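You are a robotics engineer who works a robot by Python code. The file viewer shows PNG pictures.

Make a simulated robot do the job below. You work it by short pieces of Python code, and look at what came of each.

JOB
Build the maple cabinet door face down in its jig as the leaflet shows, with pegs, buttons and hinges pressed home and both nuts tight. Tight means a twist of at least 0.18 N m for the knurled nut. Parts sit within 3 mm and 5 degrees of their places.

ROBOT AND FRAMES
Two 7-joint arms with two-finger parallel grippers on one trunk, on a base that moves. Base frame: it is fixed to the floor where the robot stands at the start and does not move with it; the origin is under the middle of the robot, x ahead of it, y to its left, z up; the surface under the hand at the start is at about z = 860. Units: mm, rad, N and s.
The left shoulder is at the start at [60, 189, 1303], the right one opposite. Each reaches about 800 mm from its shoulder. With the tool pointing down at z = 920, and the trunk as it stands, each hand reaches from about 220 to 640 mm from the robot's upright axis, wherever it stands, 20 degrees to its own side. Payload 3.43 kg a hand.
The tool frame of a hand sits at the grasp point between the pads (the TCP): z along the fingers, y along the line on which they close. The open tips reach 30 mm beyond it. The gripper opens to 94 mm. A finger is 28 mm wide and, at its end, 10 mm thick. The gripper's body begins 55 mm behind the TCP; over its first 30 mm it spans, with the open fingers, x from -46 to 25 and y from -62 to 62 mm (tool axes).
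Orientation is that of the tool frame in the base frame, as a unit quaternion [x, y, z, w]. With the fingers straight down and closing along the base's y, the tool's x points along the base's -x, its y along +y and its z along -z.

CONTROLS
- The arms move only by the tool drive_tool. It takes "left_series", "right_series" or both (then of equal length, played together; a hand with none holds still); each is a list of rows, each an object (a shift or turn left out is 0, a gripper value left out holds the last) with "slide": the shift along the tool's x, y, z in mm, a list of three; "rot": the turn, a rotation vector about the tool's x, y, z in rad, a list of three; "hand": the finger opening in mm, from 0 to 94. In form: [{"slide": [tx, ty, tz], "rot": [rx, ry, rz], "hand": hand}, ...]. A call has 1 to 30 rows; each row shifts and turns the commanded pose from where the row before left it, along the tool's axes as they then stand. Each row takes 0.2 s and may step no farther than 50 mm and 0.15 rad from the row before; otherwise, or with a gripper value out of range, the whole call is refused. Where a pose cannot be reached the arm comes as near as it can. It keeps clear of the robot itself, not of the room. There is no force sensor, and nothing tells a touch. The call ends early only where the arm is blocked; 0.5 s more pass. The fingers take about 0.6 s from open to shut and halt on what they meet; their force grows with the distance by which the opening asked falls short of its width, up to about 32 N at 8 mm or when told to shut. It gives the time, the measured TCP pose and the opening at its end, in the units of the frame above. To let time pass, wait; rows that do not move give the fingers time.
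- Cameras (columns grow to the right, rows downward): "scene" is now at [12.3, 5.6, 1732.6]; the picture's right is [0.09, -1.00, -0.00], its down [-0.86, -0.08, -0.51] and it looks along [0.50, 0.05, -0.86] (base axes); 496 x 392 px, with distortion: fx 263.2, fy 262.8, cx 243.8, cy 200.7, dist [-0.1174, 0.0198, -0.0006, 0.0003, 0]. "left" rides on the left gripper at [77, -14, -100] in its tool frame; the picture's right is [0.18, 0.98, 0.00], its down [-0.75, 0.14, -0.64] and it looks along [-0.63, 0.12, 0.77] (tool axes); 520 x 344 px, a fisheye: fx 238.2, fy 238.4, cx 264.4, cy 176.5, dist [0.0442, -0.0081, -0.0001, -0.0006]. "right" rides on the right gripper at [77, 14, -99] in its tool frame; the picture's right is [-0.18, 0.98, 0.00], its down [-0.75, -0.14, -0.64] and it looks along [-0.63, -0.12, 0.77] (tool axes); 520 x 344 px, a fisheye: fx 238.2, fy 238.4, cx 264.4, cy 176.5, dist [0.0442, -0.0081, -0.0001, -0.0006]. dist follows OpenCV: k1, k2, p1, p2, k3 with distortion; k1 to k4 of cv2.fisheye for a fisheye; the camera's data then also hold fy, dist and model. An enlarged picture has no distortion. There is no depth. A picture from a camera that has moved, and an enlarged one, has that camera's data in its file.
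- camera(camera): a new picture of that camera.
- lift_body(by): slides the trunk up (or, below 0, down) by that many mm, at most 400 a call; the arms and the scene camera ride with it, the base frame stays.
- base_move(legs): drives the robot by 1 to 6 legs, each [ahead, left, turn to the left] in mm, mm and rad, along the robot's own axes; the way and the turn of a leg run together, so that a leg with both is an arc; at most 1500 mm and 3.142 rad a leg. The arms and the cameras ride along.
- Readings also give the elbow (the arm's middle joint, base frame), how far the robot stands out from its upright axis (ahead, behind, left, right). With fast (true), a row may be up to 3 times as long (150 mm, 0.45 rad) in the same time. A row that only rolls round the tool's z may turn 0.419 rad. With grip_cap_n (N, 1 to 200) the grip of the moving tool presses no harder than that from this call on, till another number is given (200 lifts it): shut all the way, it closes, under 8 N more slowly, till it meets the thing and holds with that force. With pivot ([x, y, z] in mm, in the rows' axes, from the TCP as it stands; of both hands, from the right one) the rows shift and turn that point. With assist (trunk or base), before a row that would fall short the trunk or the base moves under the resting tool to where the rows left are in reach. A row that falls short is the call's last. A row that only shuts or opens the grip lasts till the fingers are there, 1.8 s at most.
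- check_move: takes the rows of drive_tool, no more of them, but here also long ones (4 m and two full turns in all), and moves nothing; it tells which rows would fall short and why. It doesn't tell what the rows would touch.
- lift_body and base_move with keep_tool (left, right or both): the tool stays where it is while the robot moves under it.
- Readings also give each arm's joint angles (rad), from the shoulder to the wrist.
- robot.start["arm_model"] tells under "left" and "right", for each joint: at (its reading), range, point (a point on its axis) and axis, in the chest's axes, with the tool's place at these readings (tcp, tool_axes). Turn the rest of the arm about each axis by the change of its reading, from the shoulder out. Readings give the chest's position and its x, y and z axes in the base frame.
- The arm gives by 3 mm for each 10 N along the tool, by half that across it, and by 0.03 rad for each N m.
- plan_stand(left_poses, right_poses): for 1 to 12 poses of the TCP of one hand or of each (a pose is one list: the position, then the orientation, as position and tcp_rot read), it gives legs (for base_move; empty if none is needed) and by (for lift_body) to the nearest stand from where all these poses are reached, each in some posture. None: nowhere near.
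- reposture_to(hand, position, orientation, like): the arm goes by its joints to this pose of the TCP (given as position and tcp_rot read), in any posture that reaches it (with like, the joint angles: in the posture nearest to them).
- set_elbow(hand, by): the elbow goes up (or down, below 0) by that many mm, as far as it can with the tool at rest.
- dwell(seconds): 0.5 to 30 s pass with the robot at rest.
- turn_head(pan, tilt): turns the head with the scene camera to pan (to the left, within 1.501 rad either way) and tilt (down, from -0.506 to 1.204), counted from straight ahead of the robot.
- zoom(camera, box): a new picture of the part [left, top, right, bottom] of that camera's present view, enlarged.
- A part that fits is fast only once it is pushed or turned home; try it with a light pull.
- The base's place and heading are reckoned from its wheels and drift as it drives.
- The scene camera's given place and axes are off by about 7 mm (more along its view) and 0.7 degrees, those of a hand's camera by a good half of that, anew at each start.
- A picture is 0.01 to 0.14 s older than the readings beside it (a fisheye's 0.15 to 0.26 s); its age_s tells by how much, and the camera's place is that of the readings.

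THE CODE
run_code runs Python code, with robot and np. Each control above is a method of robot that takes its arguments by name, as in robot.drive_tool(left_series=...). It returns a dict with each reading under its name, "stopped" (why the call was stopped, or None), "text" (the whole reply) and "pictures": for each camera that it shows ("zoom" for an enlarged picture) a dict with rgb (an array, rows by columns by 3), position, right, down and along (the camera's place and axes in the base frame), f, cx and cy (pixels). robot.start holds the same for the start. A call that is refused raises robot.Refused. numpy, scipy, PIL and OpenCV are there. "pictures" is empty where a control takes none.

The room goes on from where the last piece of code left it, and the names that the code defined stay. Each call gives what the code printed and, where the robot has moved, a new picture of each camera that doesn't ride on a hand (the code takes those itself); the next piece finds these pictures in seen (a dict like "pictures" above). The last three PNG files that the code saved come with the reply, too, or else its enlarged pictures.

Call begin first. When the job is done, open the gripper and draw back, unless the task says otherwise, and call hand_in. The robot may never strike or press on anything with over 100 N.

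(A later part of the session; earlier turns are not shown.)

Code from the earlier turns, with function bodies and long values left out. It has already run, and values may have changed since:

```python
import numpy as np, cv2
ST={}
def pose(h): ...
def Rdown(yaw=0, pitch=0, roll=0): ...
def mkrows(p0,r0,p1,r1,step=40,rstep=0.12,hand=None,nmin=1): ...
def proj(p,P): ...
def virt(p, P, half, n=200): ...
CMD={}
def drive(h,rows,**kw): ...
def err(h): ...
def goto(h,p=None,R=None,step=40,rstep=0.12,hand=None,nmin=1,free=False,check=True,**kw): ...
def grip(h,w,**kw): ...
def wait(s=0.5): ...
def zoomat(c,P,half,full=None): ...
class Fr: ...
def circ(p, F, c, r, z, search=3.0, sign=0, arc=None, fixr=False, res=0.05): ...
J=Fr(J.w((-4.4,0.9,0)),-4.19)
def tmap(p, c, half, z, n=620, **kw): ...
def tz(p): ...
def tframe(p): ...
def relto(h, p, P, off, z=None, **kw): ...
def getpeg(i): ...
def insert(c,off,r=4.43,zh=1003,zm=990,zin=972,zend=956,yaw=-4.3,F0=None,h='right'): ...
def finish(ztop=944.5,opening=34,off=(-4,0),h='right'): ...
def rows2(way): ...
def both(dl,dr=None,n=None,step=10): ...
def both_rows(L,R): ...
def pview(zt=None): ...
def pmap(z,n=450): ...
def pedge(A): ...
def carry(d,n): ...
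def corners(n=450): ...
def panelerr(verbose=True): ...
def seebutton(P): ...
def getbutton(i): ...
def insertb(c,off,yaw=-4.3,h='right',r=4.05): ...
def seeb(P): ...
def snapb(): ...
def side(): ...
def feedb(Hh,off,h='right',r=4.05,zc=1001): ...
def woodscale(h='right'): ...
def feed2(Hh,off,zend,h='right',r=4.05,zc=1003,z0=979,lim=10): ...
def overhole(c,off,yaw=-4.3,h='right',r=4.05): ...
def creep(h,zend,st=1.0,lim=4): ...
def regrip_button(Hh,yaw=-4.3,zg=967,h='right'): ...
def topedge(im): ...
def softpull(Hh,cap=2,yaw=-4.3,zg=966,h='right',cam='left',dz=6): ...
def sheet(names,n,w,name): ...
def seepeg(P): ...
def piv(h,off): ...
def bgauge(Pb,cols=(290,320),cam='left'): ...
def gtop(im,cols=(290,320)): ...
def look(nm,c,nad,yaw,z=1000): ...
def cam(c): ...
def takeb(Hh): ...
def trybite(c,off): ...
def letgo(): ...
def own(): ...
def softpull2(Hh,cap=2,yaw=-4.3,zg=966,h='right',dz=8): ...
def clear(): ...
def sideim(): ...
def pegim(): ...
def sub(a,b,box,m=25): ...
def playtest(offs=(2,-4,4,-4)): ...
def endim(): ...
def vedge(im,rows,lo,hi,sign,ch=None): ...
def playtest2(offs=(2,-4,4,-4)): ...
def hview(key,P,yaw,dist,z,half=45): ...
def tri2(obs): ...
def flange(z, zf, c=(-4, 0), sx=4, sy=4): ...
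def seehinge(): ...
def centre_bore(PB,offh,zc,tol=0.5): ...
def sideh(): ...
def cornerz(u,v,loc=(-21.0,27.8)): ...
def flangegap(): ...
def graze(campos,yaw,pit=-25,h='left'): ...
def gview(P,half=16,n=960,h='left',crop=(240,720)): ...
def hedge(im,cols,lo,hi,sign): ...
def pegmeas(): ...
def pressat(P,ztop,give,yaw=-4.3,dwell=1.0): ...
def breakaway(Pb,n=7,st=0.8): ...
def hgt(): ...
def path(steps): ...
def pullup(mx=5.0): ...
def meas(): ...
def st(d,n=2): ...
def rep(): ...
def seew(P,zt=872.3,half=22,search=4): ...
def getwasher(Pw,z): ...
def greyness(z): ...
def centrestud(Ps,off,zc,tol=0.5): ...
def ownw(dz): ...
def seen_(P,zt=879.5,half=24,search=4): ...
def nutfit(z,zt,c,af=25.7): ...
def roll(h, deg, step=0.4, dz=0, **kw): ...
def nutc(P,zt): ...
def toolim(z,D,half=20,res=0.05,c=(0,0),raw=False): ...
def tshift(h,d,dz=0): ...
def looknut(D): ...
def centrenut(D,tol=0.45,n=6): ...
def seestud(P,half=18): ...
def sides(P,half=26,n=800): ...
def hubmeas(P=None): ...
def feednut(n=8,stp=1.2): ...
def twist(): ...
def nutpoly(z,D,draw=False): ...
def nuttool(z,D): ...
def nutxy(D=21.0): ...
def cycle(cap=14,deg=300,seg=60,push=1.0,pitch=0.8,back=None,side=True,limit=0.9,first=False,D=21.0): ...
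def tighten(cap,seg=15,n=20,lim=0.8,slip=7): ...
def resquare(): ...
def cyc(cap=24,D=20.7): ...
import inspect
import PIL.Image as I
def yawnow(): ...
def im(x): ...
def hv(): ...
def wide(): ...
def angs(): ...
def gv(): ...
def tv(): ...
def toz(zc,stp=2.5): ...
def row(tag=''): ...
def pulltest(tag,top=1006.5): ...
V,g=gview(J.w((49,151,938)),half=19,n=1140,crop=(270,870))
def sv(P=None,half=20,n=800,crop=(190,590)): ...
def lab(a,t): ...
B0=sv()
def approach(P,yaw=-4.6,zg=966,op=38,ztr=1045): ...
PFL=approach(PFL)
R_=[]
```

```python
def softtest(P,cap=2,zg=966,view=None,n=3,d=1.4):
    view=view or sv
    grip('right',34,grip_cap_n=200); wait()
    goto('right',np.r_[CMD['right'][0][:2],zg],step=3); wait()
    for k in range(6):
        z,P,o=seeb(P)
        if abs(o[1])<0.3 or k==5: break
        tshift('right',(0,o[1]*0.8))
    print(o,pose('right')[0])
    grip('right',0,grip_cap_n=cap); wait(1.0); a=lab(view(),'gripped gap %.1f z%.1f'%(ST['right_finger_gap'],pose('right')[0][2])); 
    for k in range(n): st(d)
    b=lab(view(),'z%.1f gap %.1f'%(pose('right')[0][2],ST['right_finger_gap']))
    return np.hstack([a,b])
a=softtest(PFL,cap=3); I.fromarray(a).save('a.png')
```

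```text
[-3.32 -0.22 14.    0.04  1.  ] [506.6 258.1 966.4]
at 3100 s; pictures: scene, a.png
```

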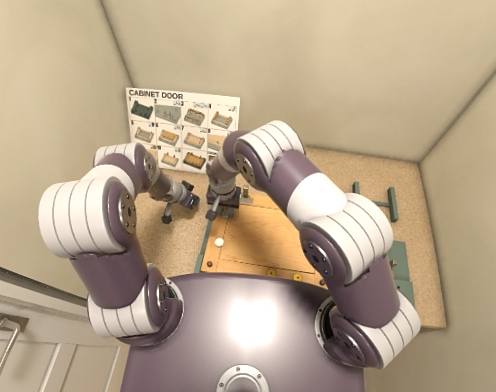

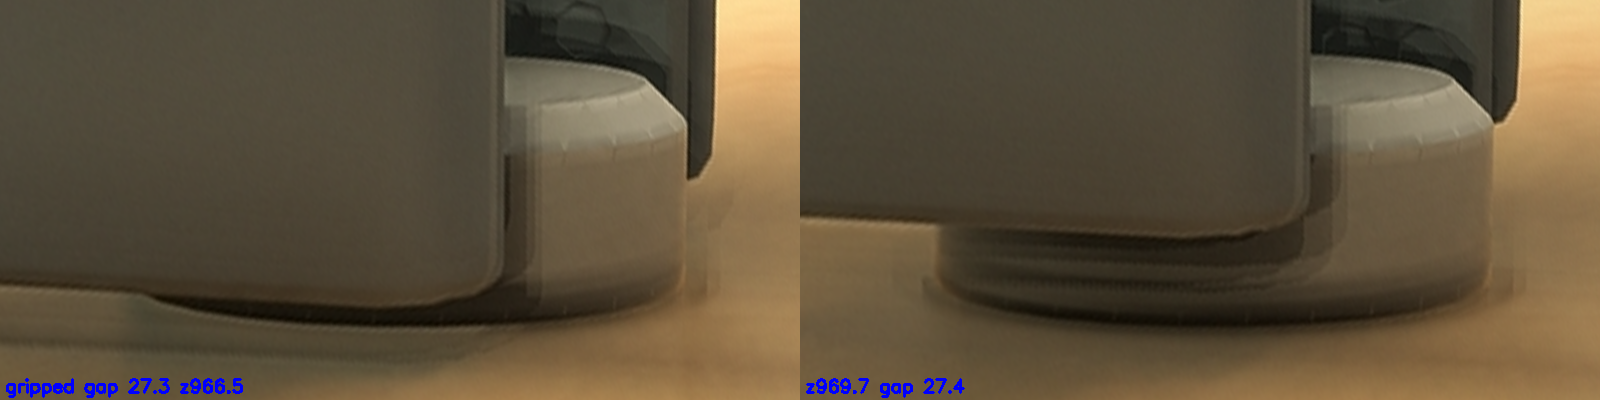

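```python
grip('right',38,grip_cap_n=200); wait()
goto('right',np.r_[CMD['right'][0][:2],1000],step=10); wait()
B1=sv()
def ov():
    return np.array(im(own()))
PNL=approach(J.w((-51.3,152,942)),ztr=1000)
a=softtest(PNL,cap=3,view=ov); I.fromarray(a).save('a.png')
I.fromarray(np.vstack([B0,B1])).save('b.png')
```

```text
[-1.81  0.02 14.    0.05  1.  ]
[-5.    0.13 14.    0.02  1.  ]
[-4.62 -0.39 14.    0.01  1.  ]
[-5.19  0.76 14.    0.    1.  ]
[-5.25 -0.02 14.    0.01  1.  ]
[-4.93 -0.07 14.    0.    1.  ] [408.  266.4 967.1]
at 3118 s; pictures: scene, a.png, b.png
```

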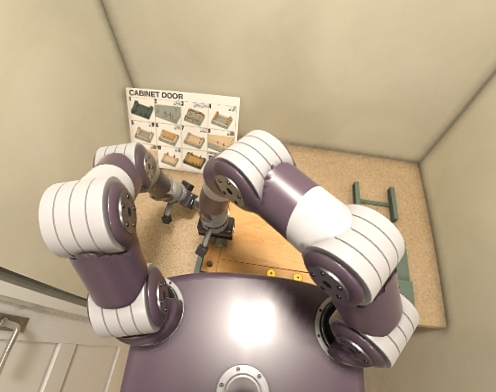

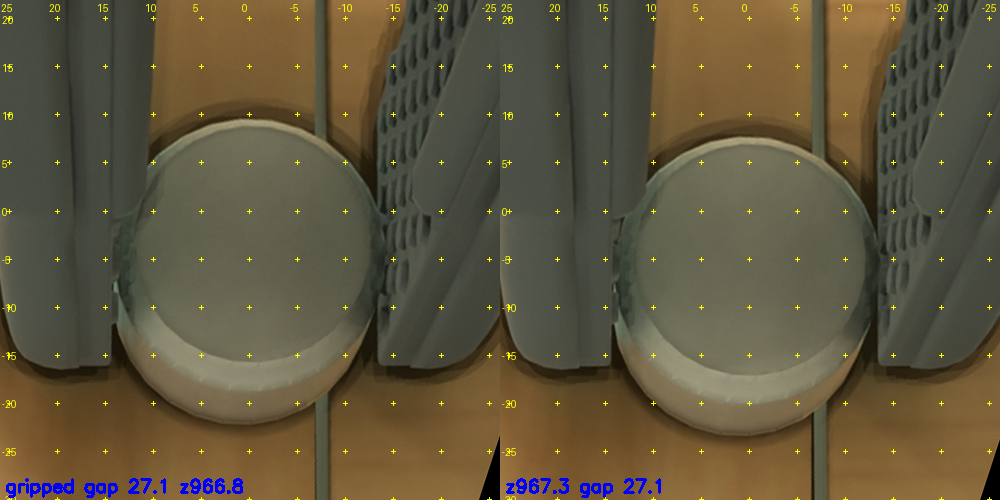

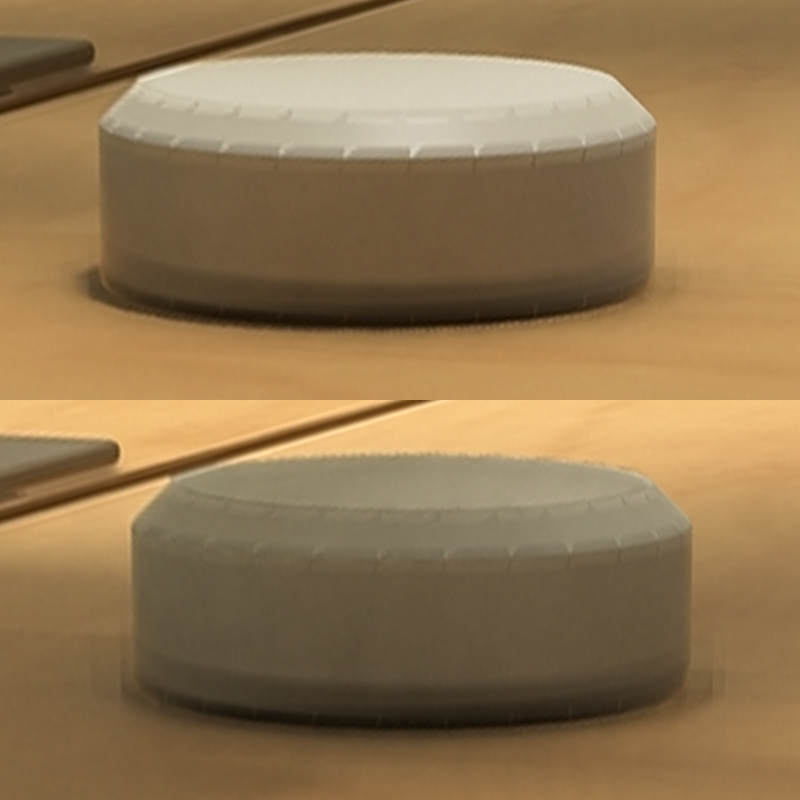

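```python
def release(z=1010):
    grip('right',38,grip_cap_n=200); wait(); goto('right',np.r_[CMD['right'][0][:2],z],step=10); wait()
release()
PNR=approach(J.w((-54,-154.2,942)),ztr=1010)
a=softtest(PNR,cap=3,view=ov,n=4,d=1.2); release()
PFR=approach(J.w((46.6,-155.3,942)),ztr=1010)
b=softtest(PFR,cap=3,view=ov,n=4,d=1.2)
I.fromarray(np.vstack([a,b])).save('a.png')
```

```text
note: off by [-2.72 -2.96 -1.2 ] [ 0.22 -0.12 -0.21]
[-3.81  1.63 14.    0.    1.  ]
[-3.84 -0.86 14.    0.    1.  ]
[-4.27 -0.61 14.    0.05  1.  ]
[-4.28 -0.59 14.    0.03  1.  ]
[-5.62  0.44 14.    0.    1.  ]
[-5.69  0.46 14.    0.01  1.  ]
[-5.69 -0.53 14.    0.    1.  ]
[-5.11  0.14 14.    0.03  1.  ]
[-5.34  0.09 14.    0.    1.  ] [382.4 -38.8 965.6]
  note: off by [ 1.73 -0.01  4.3 ] [ 0.   -0.    0.36]
[-4.76 -0.48 14.    0.01  1.  ]
[-4.14  0.26 14.    0.01  1.  ]
[-3.79  0.26 14.    0.01  1.  ]
[-3.77  0.17 14.    0.01  1.  ] [479.3 -45.9 965.6]
at 3158 s; pictures: scene, a.png
```

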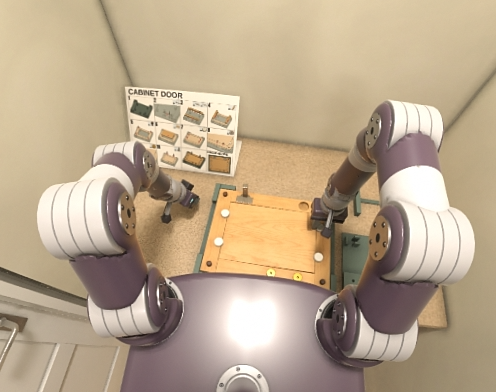

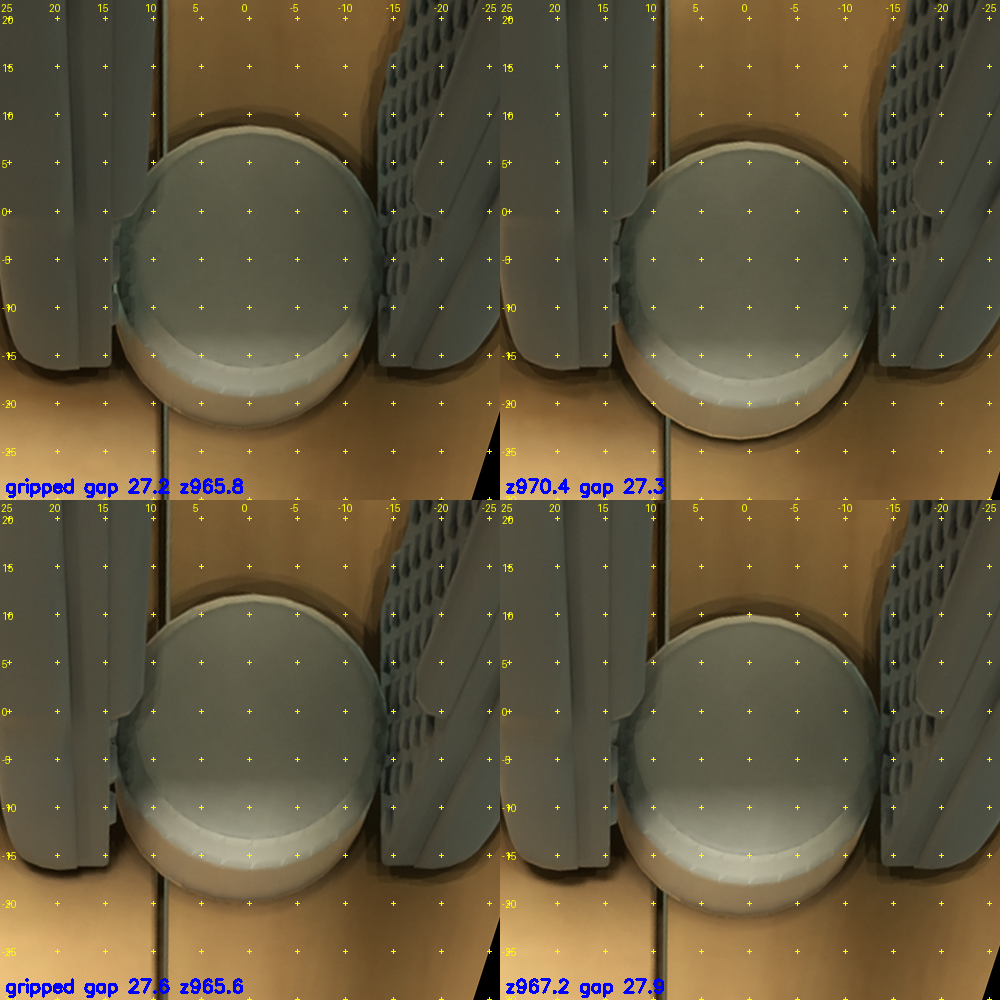

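```python
release(1020)
import linecache,re
ks=sorted([k for k in linecache.cache if re.fullmatch(r'code\d+',str(k))],key=lambda s:int(s[4:]))
print(ks[0],ks[-1],len(ks))
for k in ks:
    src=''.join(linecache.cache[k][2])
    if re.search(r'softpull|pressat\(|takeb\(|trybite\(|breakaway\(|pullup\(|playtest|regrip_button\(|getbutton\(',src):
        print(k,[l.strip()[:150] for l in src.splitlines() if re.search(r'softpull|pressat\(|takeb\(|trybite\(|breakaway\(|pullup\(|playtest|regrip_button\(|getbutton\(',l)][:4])
```

```text
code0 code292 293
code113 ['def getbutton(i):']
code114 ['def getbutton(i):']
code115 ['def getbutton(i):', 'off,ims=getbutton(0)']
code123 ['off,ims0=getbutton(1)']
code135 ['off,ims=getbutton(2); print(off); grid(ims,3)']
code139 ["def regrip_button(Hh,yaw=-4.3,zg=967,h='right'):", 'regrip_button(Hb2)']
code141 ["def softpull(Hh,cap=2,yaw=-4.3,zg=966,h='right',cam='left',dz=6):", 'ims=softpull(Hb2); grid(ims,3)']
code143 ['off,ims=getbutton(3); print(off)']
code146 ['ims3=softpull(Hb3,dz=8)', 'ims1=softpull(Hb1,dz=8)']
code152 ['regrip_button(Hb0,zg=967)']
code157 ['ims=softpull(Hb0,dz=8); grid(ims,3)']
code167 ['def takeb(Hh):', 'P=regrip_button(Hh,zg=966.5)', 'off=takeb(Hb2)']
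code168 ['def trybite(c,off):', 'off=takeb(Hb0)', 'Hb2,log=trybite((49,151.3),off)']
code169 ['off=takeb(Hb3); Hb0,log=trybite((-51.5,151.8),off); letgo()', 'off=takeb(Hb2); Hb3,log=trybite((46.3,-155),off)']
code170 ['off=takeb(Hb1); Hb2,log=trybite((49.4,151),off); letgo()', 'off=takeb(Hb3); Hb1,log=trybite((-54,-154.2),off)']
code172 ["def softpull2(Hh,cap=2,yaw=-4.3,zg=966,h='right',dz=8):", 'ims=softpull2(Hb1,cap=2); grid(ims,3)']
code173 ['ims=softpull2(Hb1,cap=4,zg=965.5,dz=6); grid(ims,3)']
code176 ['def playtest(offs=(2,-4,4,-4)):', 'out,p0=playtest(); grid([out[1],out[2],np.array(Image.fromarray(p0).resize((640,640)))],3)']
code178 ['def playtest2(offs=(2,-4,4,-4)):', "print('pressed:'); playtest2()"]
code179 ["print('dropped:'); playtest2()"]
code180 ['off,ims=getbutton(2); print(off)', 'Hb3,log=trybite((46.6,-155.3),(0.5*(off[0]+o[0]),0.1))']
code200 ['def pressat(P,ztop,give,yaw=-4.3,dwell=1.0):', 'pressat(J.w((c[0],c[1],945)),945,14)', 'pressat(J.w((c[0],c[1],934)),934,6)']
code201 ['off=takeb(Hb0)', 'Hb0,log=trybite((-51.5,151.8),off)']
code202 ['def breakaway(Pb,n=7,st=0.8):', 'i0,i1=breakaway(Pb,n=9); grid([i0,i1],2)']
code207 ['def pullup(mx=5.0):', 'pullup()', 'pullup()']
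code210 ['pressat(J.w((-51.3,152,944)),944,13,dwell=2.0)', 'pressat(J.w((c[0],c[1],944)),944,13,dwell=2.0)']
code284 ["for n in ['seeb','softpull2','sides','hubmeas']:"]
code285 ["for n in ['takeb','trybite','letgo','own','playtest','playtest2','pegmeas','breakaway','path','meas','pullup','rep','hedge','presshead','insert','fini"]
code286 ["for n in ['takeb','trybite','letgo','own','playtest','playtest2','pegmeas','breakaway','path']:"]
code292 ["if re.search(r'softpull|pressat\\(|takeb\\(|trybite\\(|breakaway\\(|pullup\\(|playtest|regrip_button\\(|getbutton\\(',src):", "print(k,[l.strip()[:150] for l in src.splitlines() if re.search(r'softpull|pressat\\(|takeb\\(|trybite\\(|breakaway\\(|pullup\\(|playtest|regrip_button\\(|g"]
at 3161 s; pictures: scene
```

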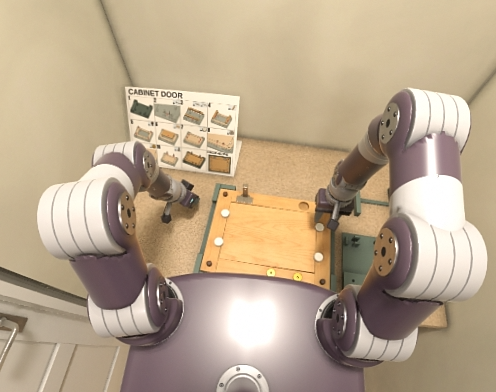

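```python
goto('right',J.w((20,-100,1045)),free=True)
PFL=approach(PFL)
def sv2():
    P=np.r_[PFL[:2],940]; z=zoomat('left',P,22); return virt(z,P,19,1140)['rgb'][360:780,560:1140].copy()
def spintest(P,cap=1.5,deg=7,view=sv2):
    R_=[lab(view(),'before')]
    grip('right',0,grip_cap_n=cap); wait(1.0); R_.append(lab(view(),'gap %.1f'%ST['right_finger_gap']))
    p_,r_=CMD['right']; c=r_.apply([4,0,0])
    for k in range(2):
        p_,r_=CMD['right']; r2=r_*r_.from_rotvec([0,0,np.radians(deg/2)]); p2=p_+r_.apply([4,0,0])-r2.apply([4,0,0])
        drive('right',mkrows(p_,r_,p2,r2,nmin=2)); wait(); R_.append(lab(view(),'roll %.1f'%(deg/2*(k+1))))
    grip('right',36,grip_cap_n=200); wait(); R_.append(lab(view(),'open'))
    return R_
R_=spintest(PFL); R_.append(np.zeros_like(R_[0]))
I.fromarray(np.vstack([np.hstack(R_[:3]),np.hstack(R_[3:])])).save('a.png')
```

```text
[-4.26 -1.11 14.    0.01  1.  ]
[-4.49  0.75 14.    0.01  1.  ]
[-5.52 -0.79 14.    0.02  1.  ]
[-5.57 -0.81 14.    0.01  1.  ]
[-4.8   0.57 14.    0.04  1.  ]
[-4.71  0.56 14.    0.04  1.  ]
[-4.78 -0.33 14.    0.01  1.  ]
[-4.67 -0.25 14.    0.    1.  ]
at 3181 s; pictures: scene, a.png
```

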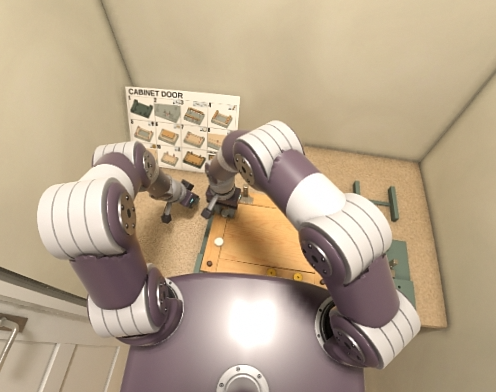

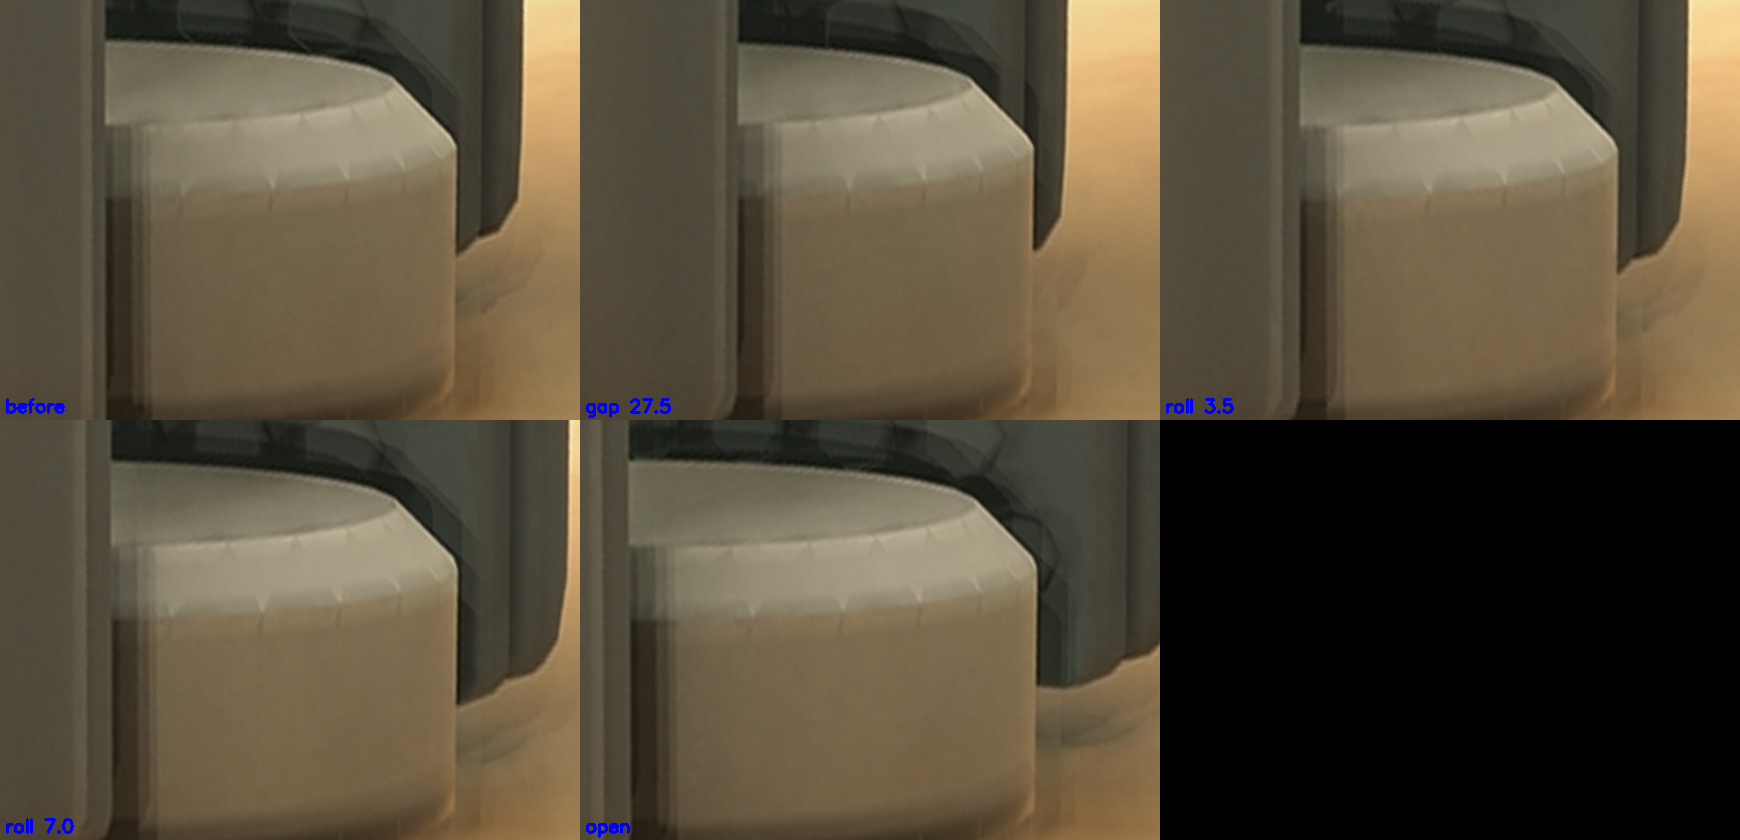

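```python
p_,r_=CMD['right']; r2=Rdown(-4.6); p2=p_+r_.apply([4,0,0])-r2.apply([4,0,0]); drive('right',mkrows(p_,r_,p2,r2,nmin=2)); wait()
a=softtest(PFL,cap=3,n=3,d=1.3); I.fromarray(a).save('a.png')
```

```text
[-3.32  0.06 14.    0.03  1.  ] [506.6 258.1 965.7]
at 3190 s; pictures: scene, a.png
```

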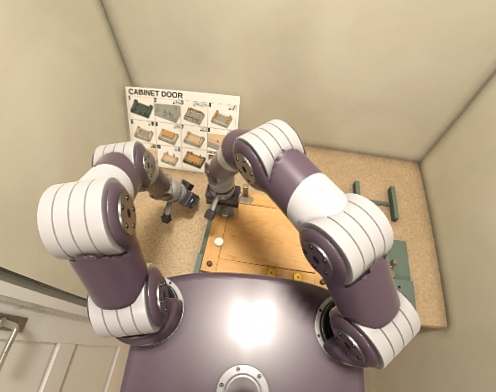

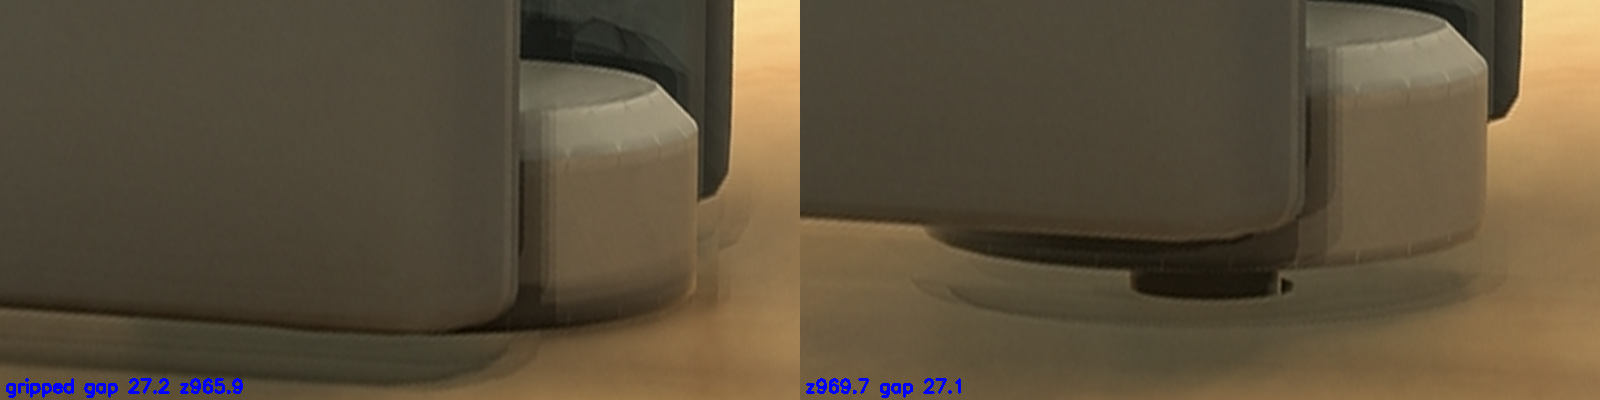

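```python
R_=[]
for zg in (966.5,967,966):
    R_.append(softtest(PFL,cap=3,n=3,d=1.2,zg=zg))
I.fromarray(np.vstack(R_)).save('a.png')
```

```text
[-4.4   0.08 14.    0.    1.  ] [507.3 258.  967.5]
[-3.61 -0.73 14.    0.01  1.  ] [507.  258.  966.9]
[-3.69 -0.04 14.    0.05  1.  ] [508.5 259.1 966.4]
at 3220 s; pictures: scene, a.png
```

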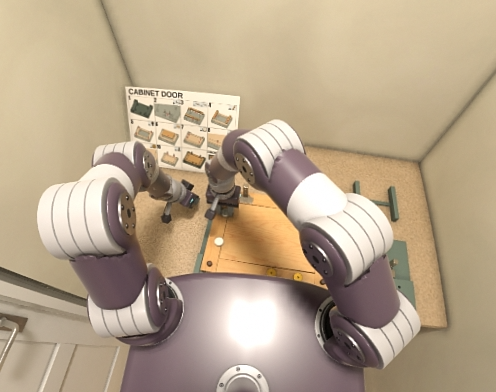

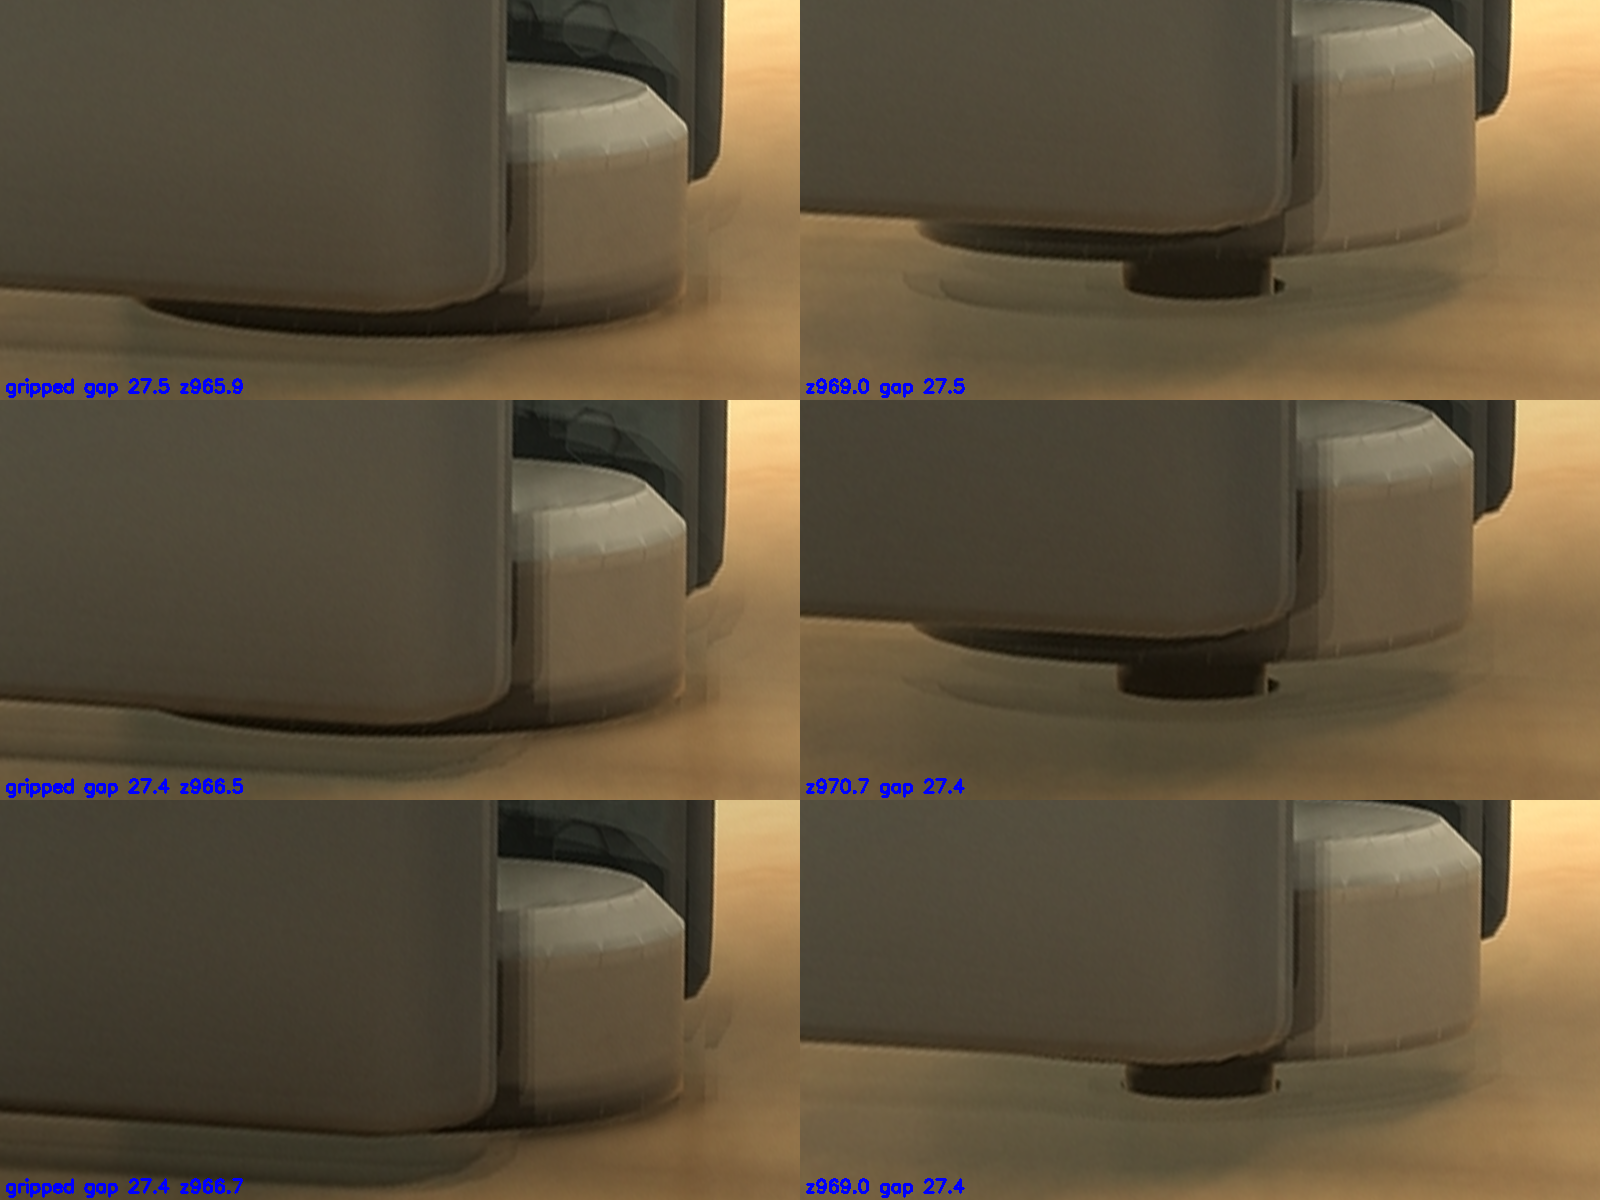

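```python
grip('right',0,grip_cap_n=10); wait(0.8); R_=[lab(sv(),'held')]
st(3); st(3); R_.append(lab(sv(),'out z%.1f'%pose('right')[0][2]))
st(-3); st(-3); st(-1.5); R_.append(lab(sv(),'back z%.1f'%pose('right')[0][2]))
release(1000); R_.append(lab(sv(),'dropped'))
I.fromarray(np.vstack([np.hstack(R_[:2]),np.hstack(R_[2:])])).save('a.png'); BD=R_[-1]
```

```text
at 3230 s; pictures: scene, a.png
```

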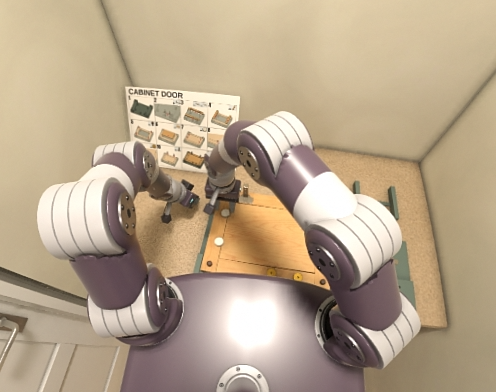

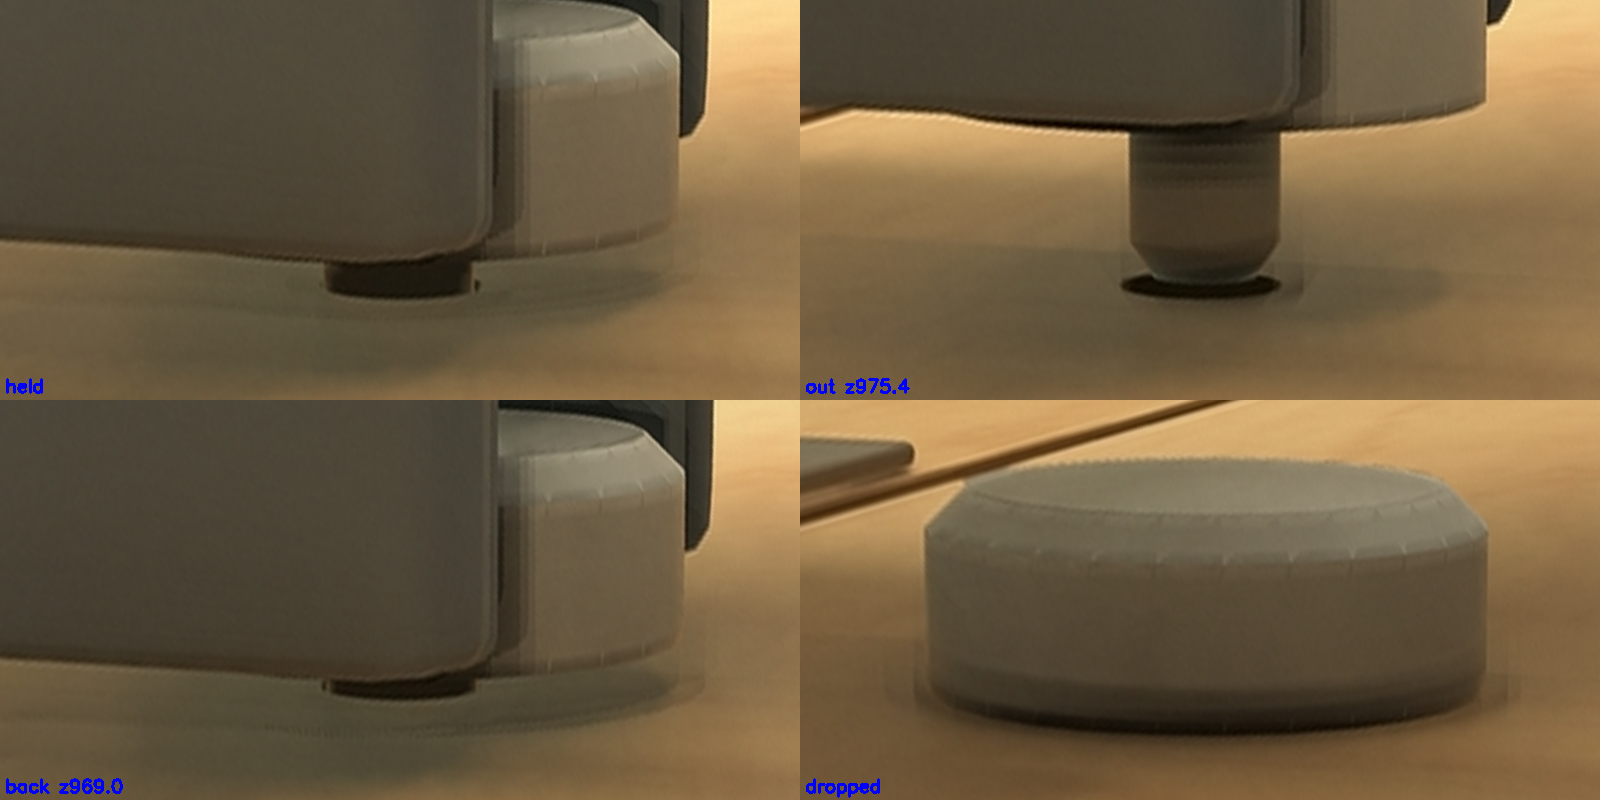

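```python
z,PFL,o=seeb(PFL); print(o); relto('right',z,PFL,(0,0),985,step=8); grip('right',0,grip_cap_n=200); wait()
z,PFL,o=seeb(PFL); print(o)
goto('right',np.r_[CMD['right'][0][:2],977],step=4); wait()
R_=[]
for k in range(8):
    st(-2); e=err('right')[0][2]; R_.append(lab(sv(),'z%.1f e%.1f'%(pose('right')[0][2],e)))
    if e>10: break
wait(1.0)
st(977-CMD['right'][0][2],4); goto('right',np.r_[CMD['right'][0][:2],1000],step=10); wait(); R_.append(lab(sv(),'after'))
if len(R_)%2: R_.append(lab(B1,'ref latched'))
I.fromarray(np.vstack([np.hstack(R_[i:i+2]) for i in range(0,len(R_),2)])).save('a.png')
```

```text
[-4.86  0.41 14.    0.01  1.  ]
[ 0.09 -0.47 14.    0.34  0.37]
at 3245 s; pictures: scene, a.png
```

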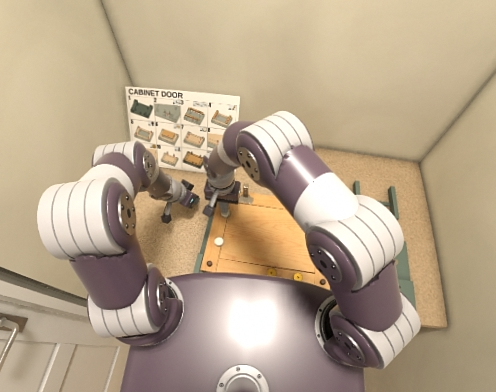

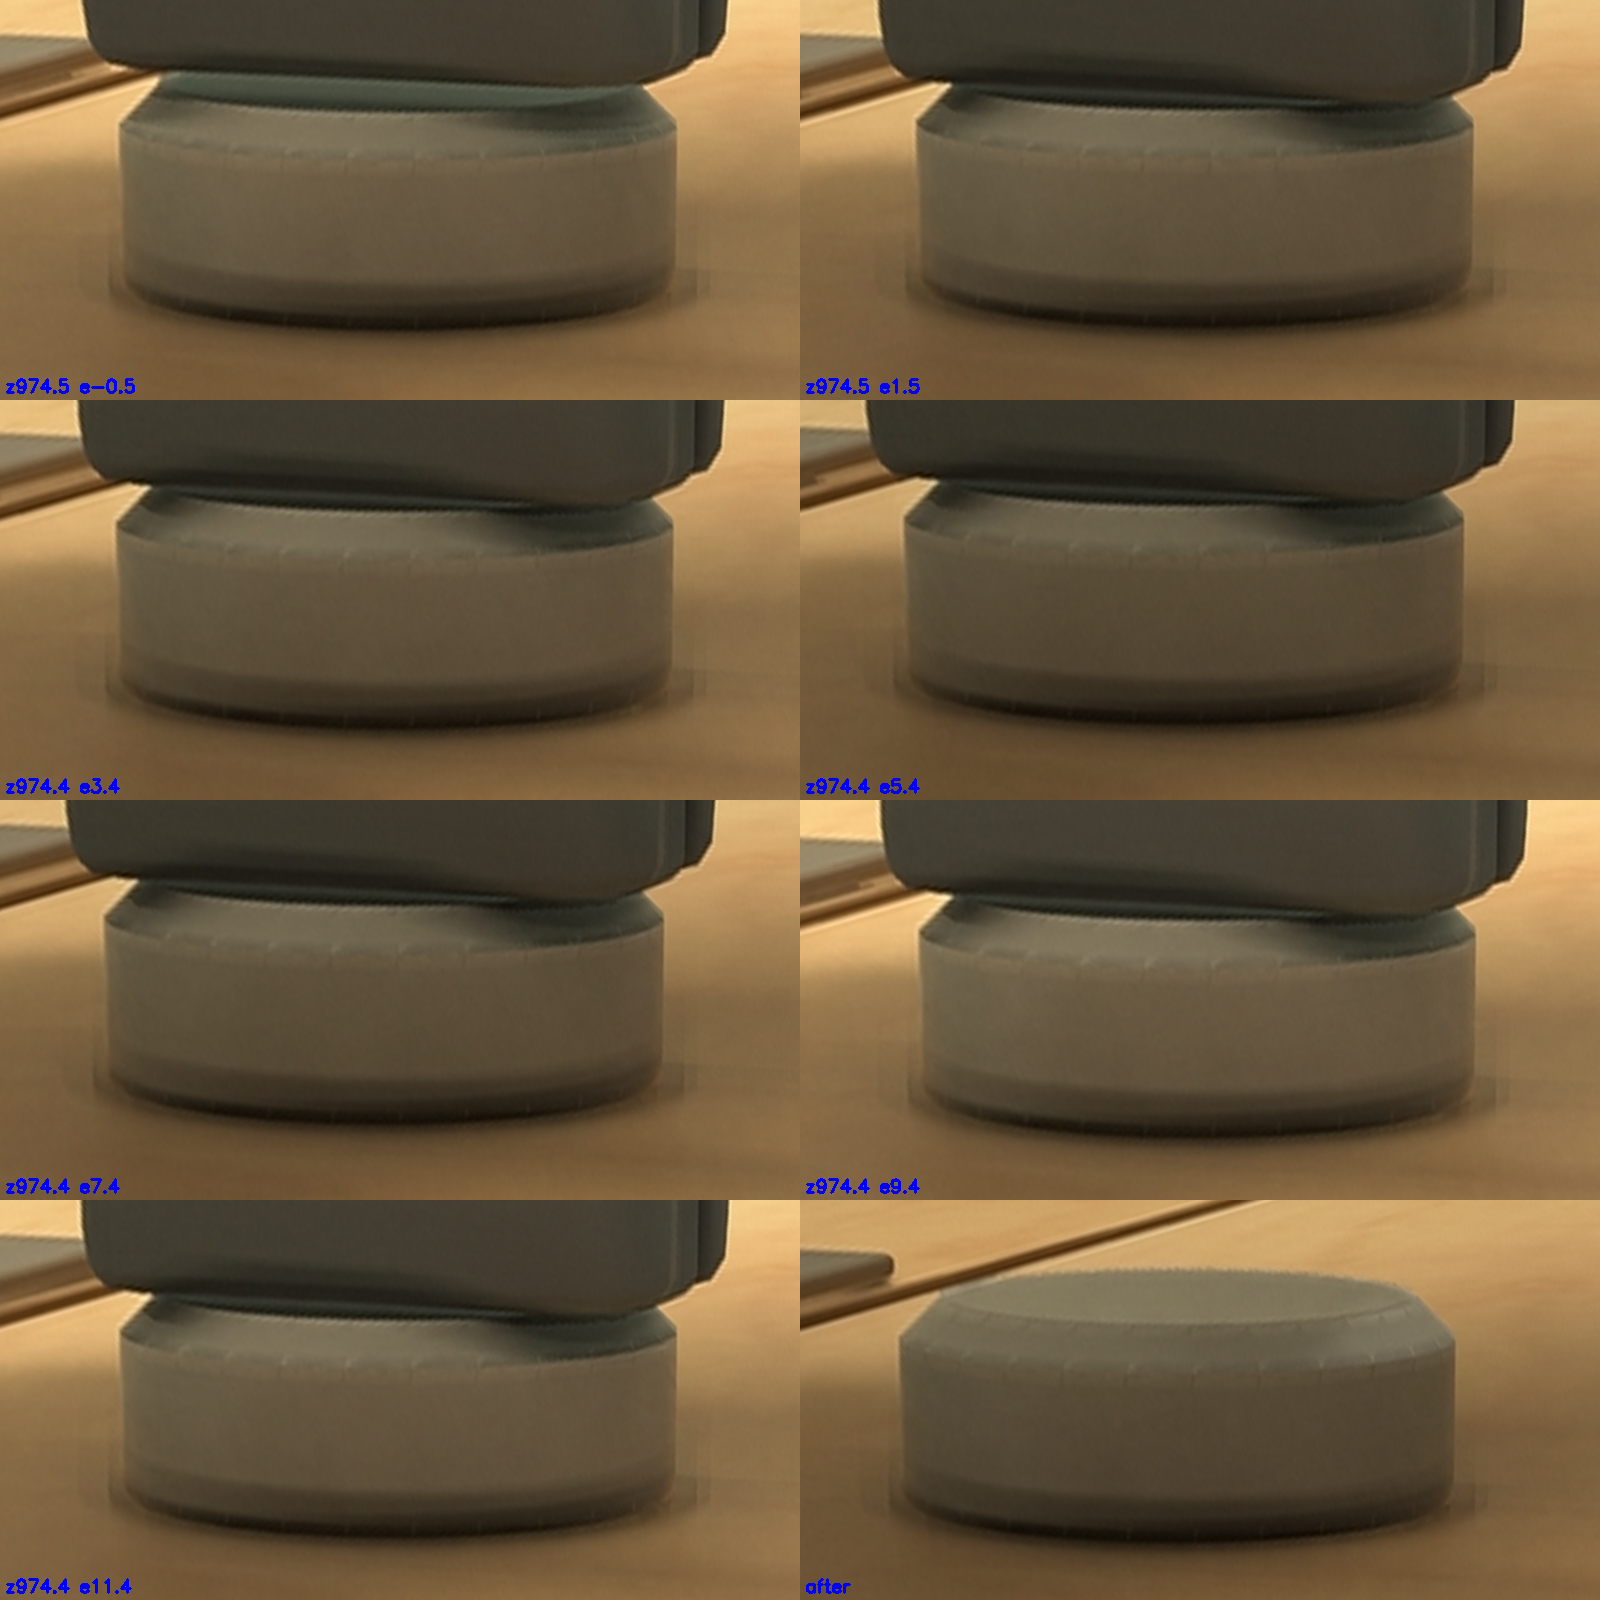

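```python
PFL=approach(PFL,zg=966.5)
a=softtest(PFL,cap=2.5,n=3,d=1.2,zg=966.5); I.fromarray(a).save('a.png')
```

```text
[-3.23 -1.9  14.    0.    1.  ]
[-4.94  0.53 14.    0.    1.  ]
[-4.31 -0.68 14.    0.01  1.  ]
[-4.27 -0.67 14.    0.03  1.  ]
[-4.42  0.77 14.    0.01  1.  ]
[-3.62 -0.33 14.    0.    1.  ]
[-3.58 -0.26 14.    0.    1.  ]
[-3.89 -0.08 14.    0.02  1.  ] [507.4 258.  965.1]
at 3262 s; pictures: scene, a.png
```

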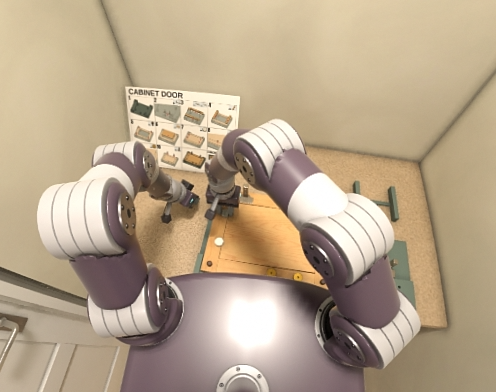

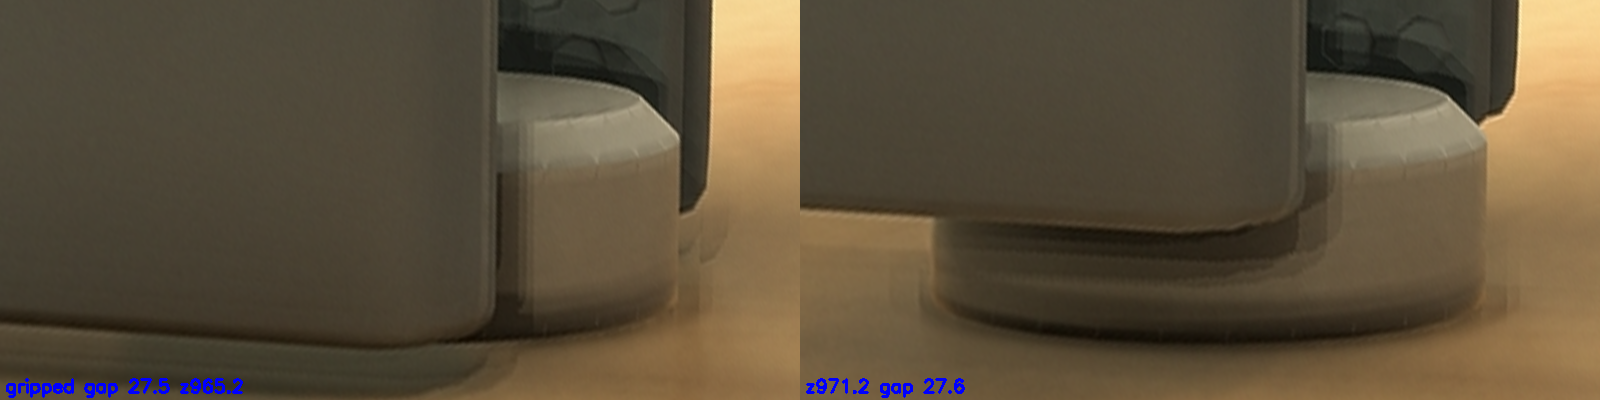

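```python
release(1005)
def seep(P):
    z=zoomat('right',P,22); F=tframe(z); o=circ(z,F,F.l(P)[:2],8,943.2,search=3.5,sign=1,arc=(-65,65),fixr=True); return z,F.w((o[0],o[1],943.2)),o
def pv():
    t,R=pose('right'); z=zoomat('right',t+R.apply([4,0,26]),24); return np.array(im(tmap(z,(-4,0),20,tz(z)-23.5,480,tick=5)))
def pegapproach(c,ztr=1005,yaw=-4.6):
    h='right'; P=J.w((c[0],c[1],943.2)); Y=Fr(P,yaw)
    goto(h,np.r_[CMD[h][0][:2],max(ztr,CMD[h][0][2])],free=True)
    goto(h,Y.w((4,0,ztr)),Rdown(yaw),hand=28,free=True); wait()
    goto(h,Y.w((4,0,993)),free=True,step=12); wait()
    z,P,o=seep(P); print(o); assert o[4]>0.7; relto(h,z,P,(-4,0),980,step=7); wait()
    z,P,o=seep(P); print(o); assert o[4]>0.7
    return P,z,o
P1,z,o=pegapproach((-122.5,166.8))
im(tmap(z,(-4,0),24,943.2,600,tick=5,marks=[(o[0],o[1],8)])).save('a.png')
```

```text
Traceback (most recent call last):
  File "code301", line 14, in <module>
    P1,z,o=pegapproach((-122.5,166.8))
           ~~~~~~~~~~~^^^^^^^^^^^^^^^^
  File "code301", line 9, in pegapproach
    goto(h,Y.w((4,0,ztr)),Rdown(yaw),hand=28,free=True); wait()
    ~~~~^^^^^^^^^^^^^^^^^^^^^^^^^^^^^^^^^^^^^^^^^^^^^^^
RuntimeError: right hand would fall short: row 5 (row 5: the arm would meet the robot's body; short by 32.0 mm and 0.0 rad; the last pose is in reach with the trunk moved by 50.0 mm; with assist the robot looks for a place from which the rows are in reach)
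at 3266 s; pictures: scene
```

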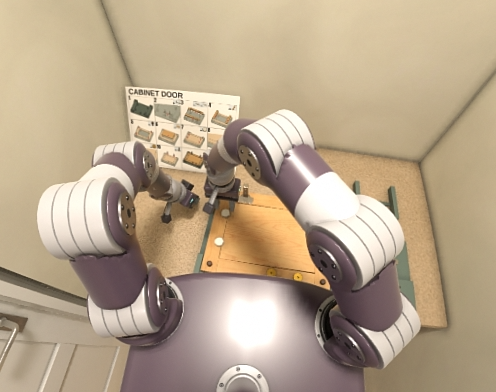

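```python
P1,z,o=pegapproach((122,165),ztr=1040)
im(tmap(z,(-4,0),24,943.2,600,tick=5,marks=[(o[0],o[1],8)])).save('a.png')
V,g=gview(J.w((122,165,950)),half=50,n=800,crop=(0,800)); I.fromarray(g).save('b.png')
```

```text
[-3.52  0.46  8.    0.1   0.67]
Traceback (most recent call last):
  File "code302", line 1, in <module>
    P1,z,o=pegapproach((122,165),ztr=1040)
           ~~~~~~~~~~~^^^^^^^^^^^^^^^^^^^^
  File "code301", line 11, in pegapproach
    z,P,o=seep(P); print(o); assert o[4]>0.7; relto(h,z,P,(-4,0),980,step=7); wait()
                                    ^^^^^^^^
AssertionError
at 3270 s; pictures: scene, 7724_zoom.png
```

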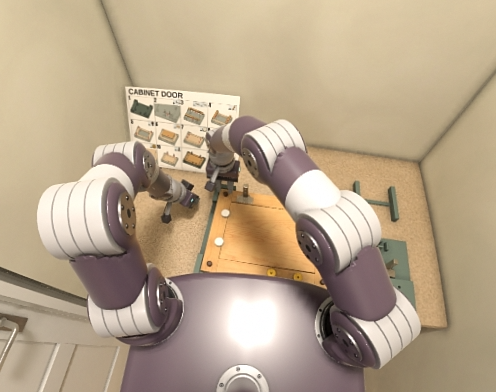

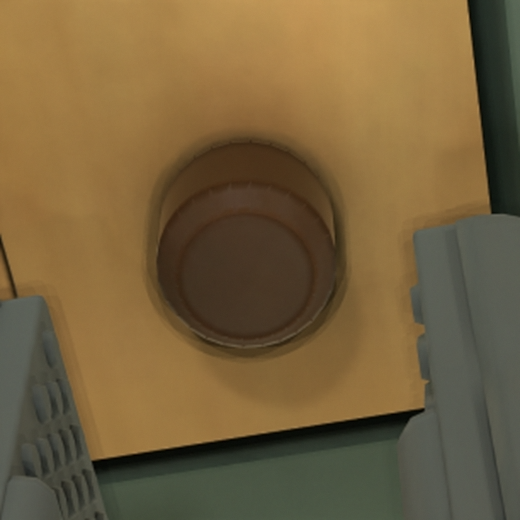

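```python
def seep(P,dbg=False):
    z=zoomat('right',P,22); F=tframe(z); c=F.l(P)[:2]
    for it in range(2):
        pts=[]
        for a in np.radians(np.arange(-85,86,5)):
            rr=np.arange(4.5,11.5,0.05); Q=np.array([F.w((c[0]+r*np.cos(a),c[1]+r*np.sin(a),943.2)) for r in rr])
            uv=proj(z,Q).astype(np.float32); v=cv2.remap(z['rgb'].astype(np.float32),uv[None,:,0],uv[None,:,1],cv2.INTER_LINEAR)[0]
            f=cv2.GaussianBlur((v[:,2]/(v[:,0]+1))[:,None],(0,0),2)[:,0]; d=-np.gradient(f); d[:4]=0; d[-4:]=0; r=rr[np.argmax(d)]
            pts.append((c[0]+r*np.cos(a),c[1]+r*np.sin(a)))
        pts=np.array(pts)
        from scipy.optimize import least_squares
        s=least_squares(lambda x:np.hypot(pts[:,0]-x[0],pts[:,1]-x[1])-x[2],[c[0],c[1],8],loss='cauchy',f_scale=0.15); c=s.x[:2]
    res=np.abs(np.hypot(pts[:,0]-c[0],pts[:,1]-c[1])-s.x[2]); o=np.round([c[0],c[1],s.x[2],np.median(res),(res<0.3).mean()],2)
    return z,F.w((c[0],c[1],943.2)),o
P1=J.w((122,165,943.2)); z,P1,o=seep(P1); print(o)
im(tmap(z,(-4,0),16,943.2,640,tick=5,marks=[(o[0],o[1],o[2])])).save('a.png')
```

```text
[-4.62 -0.13  7.96  0.02  0.91]
at 3270 s; pictures: a.png
```

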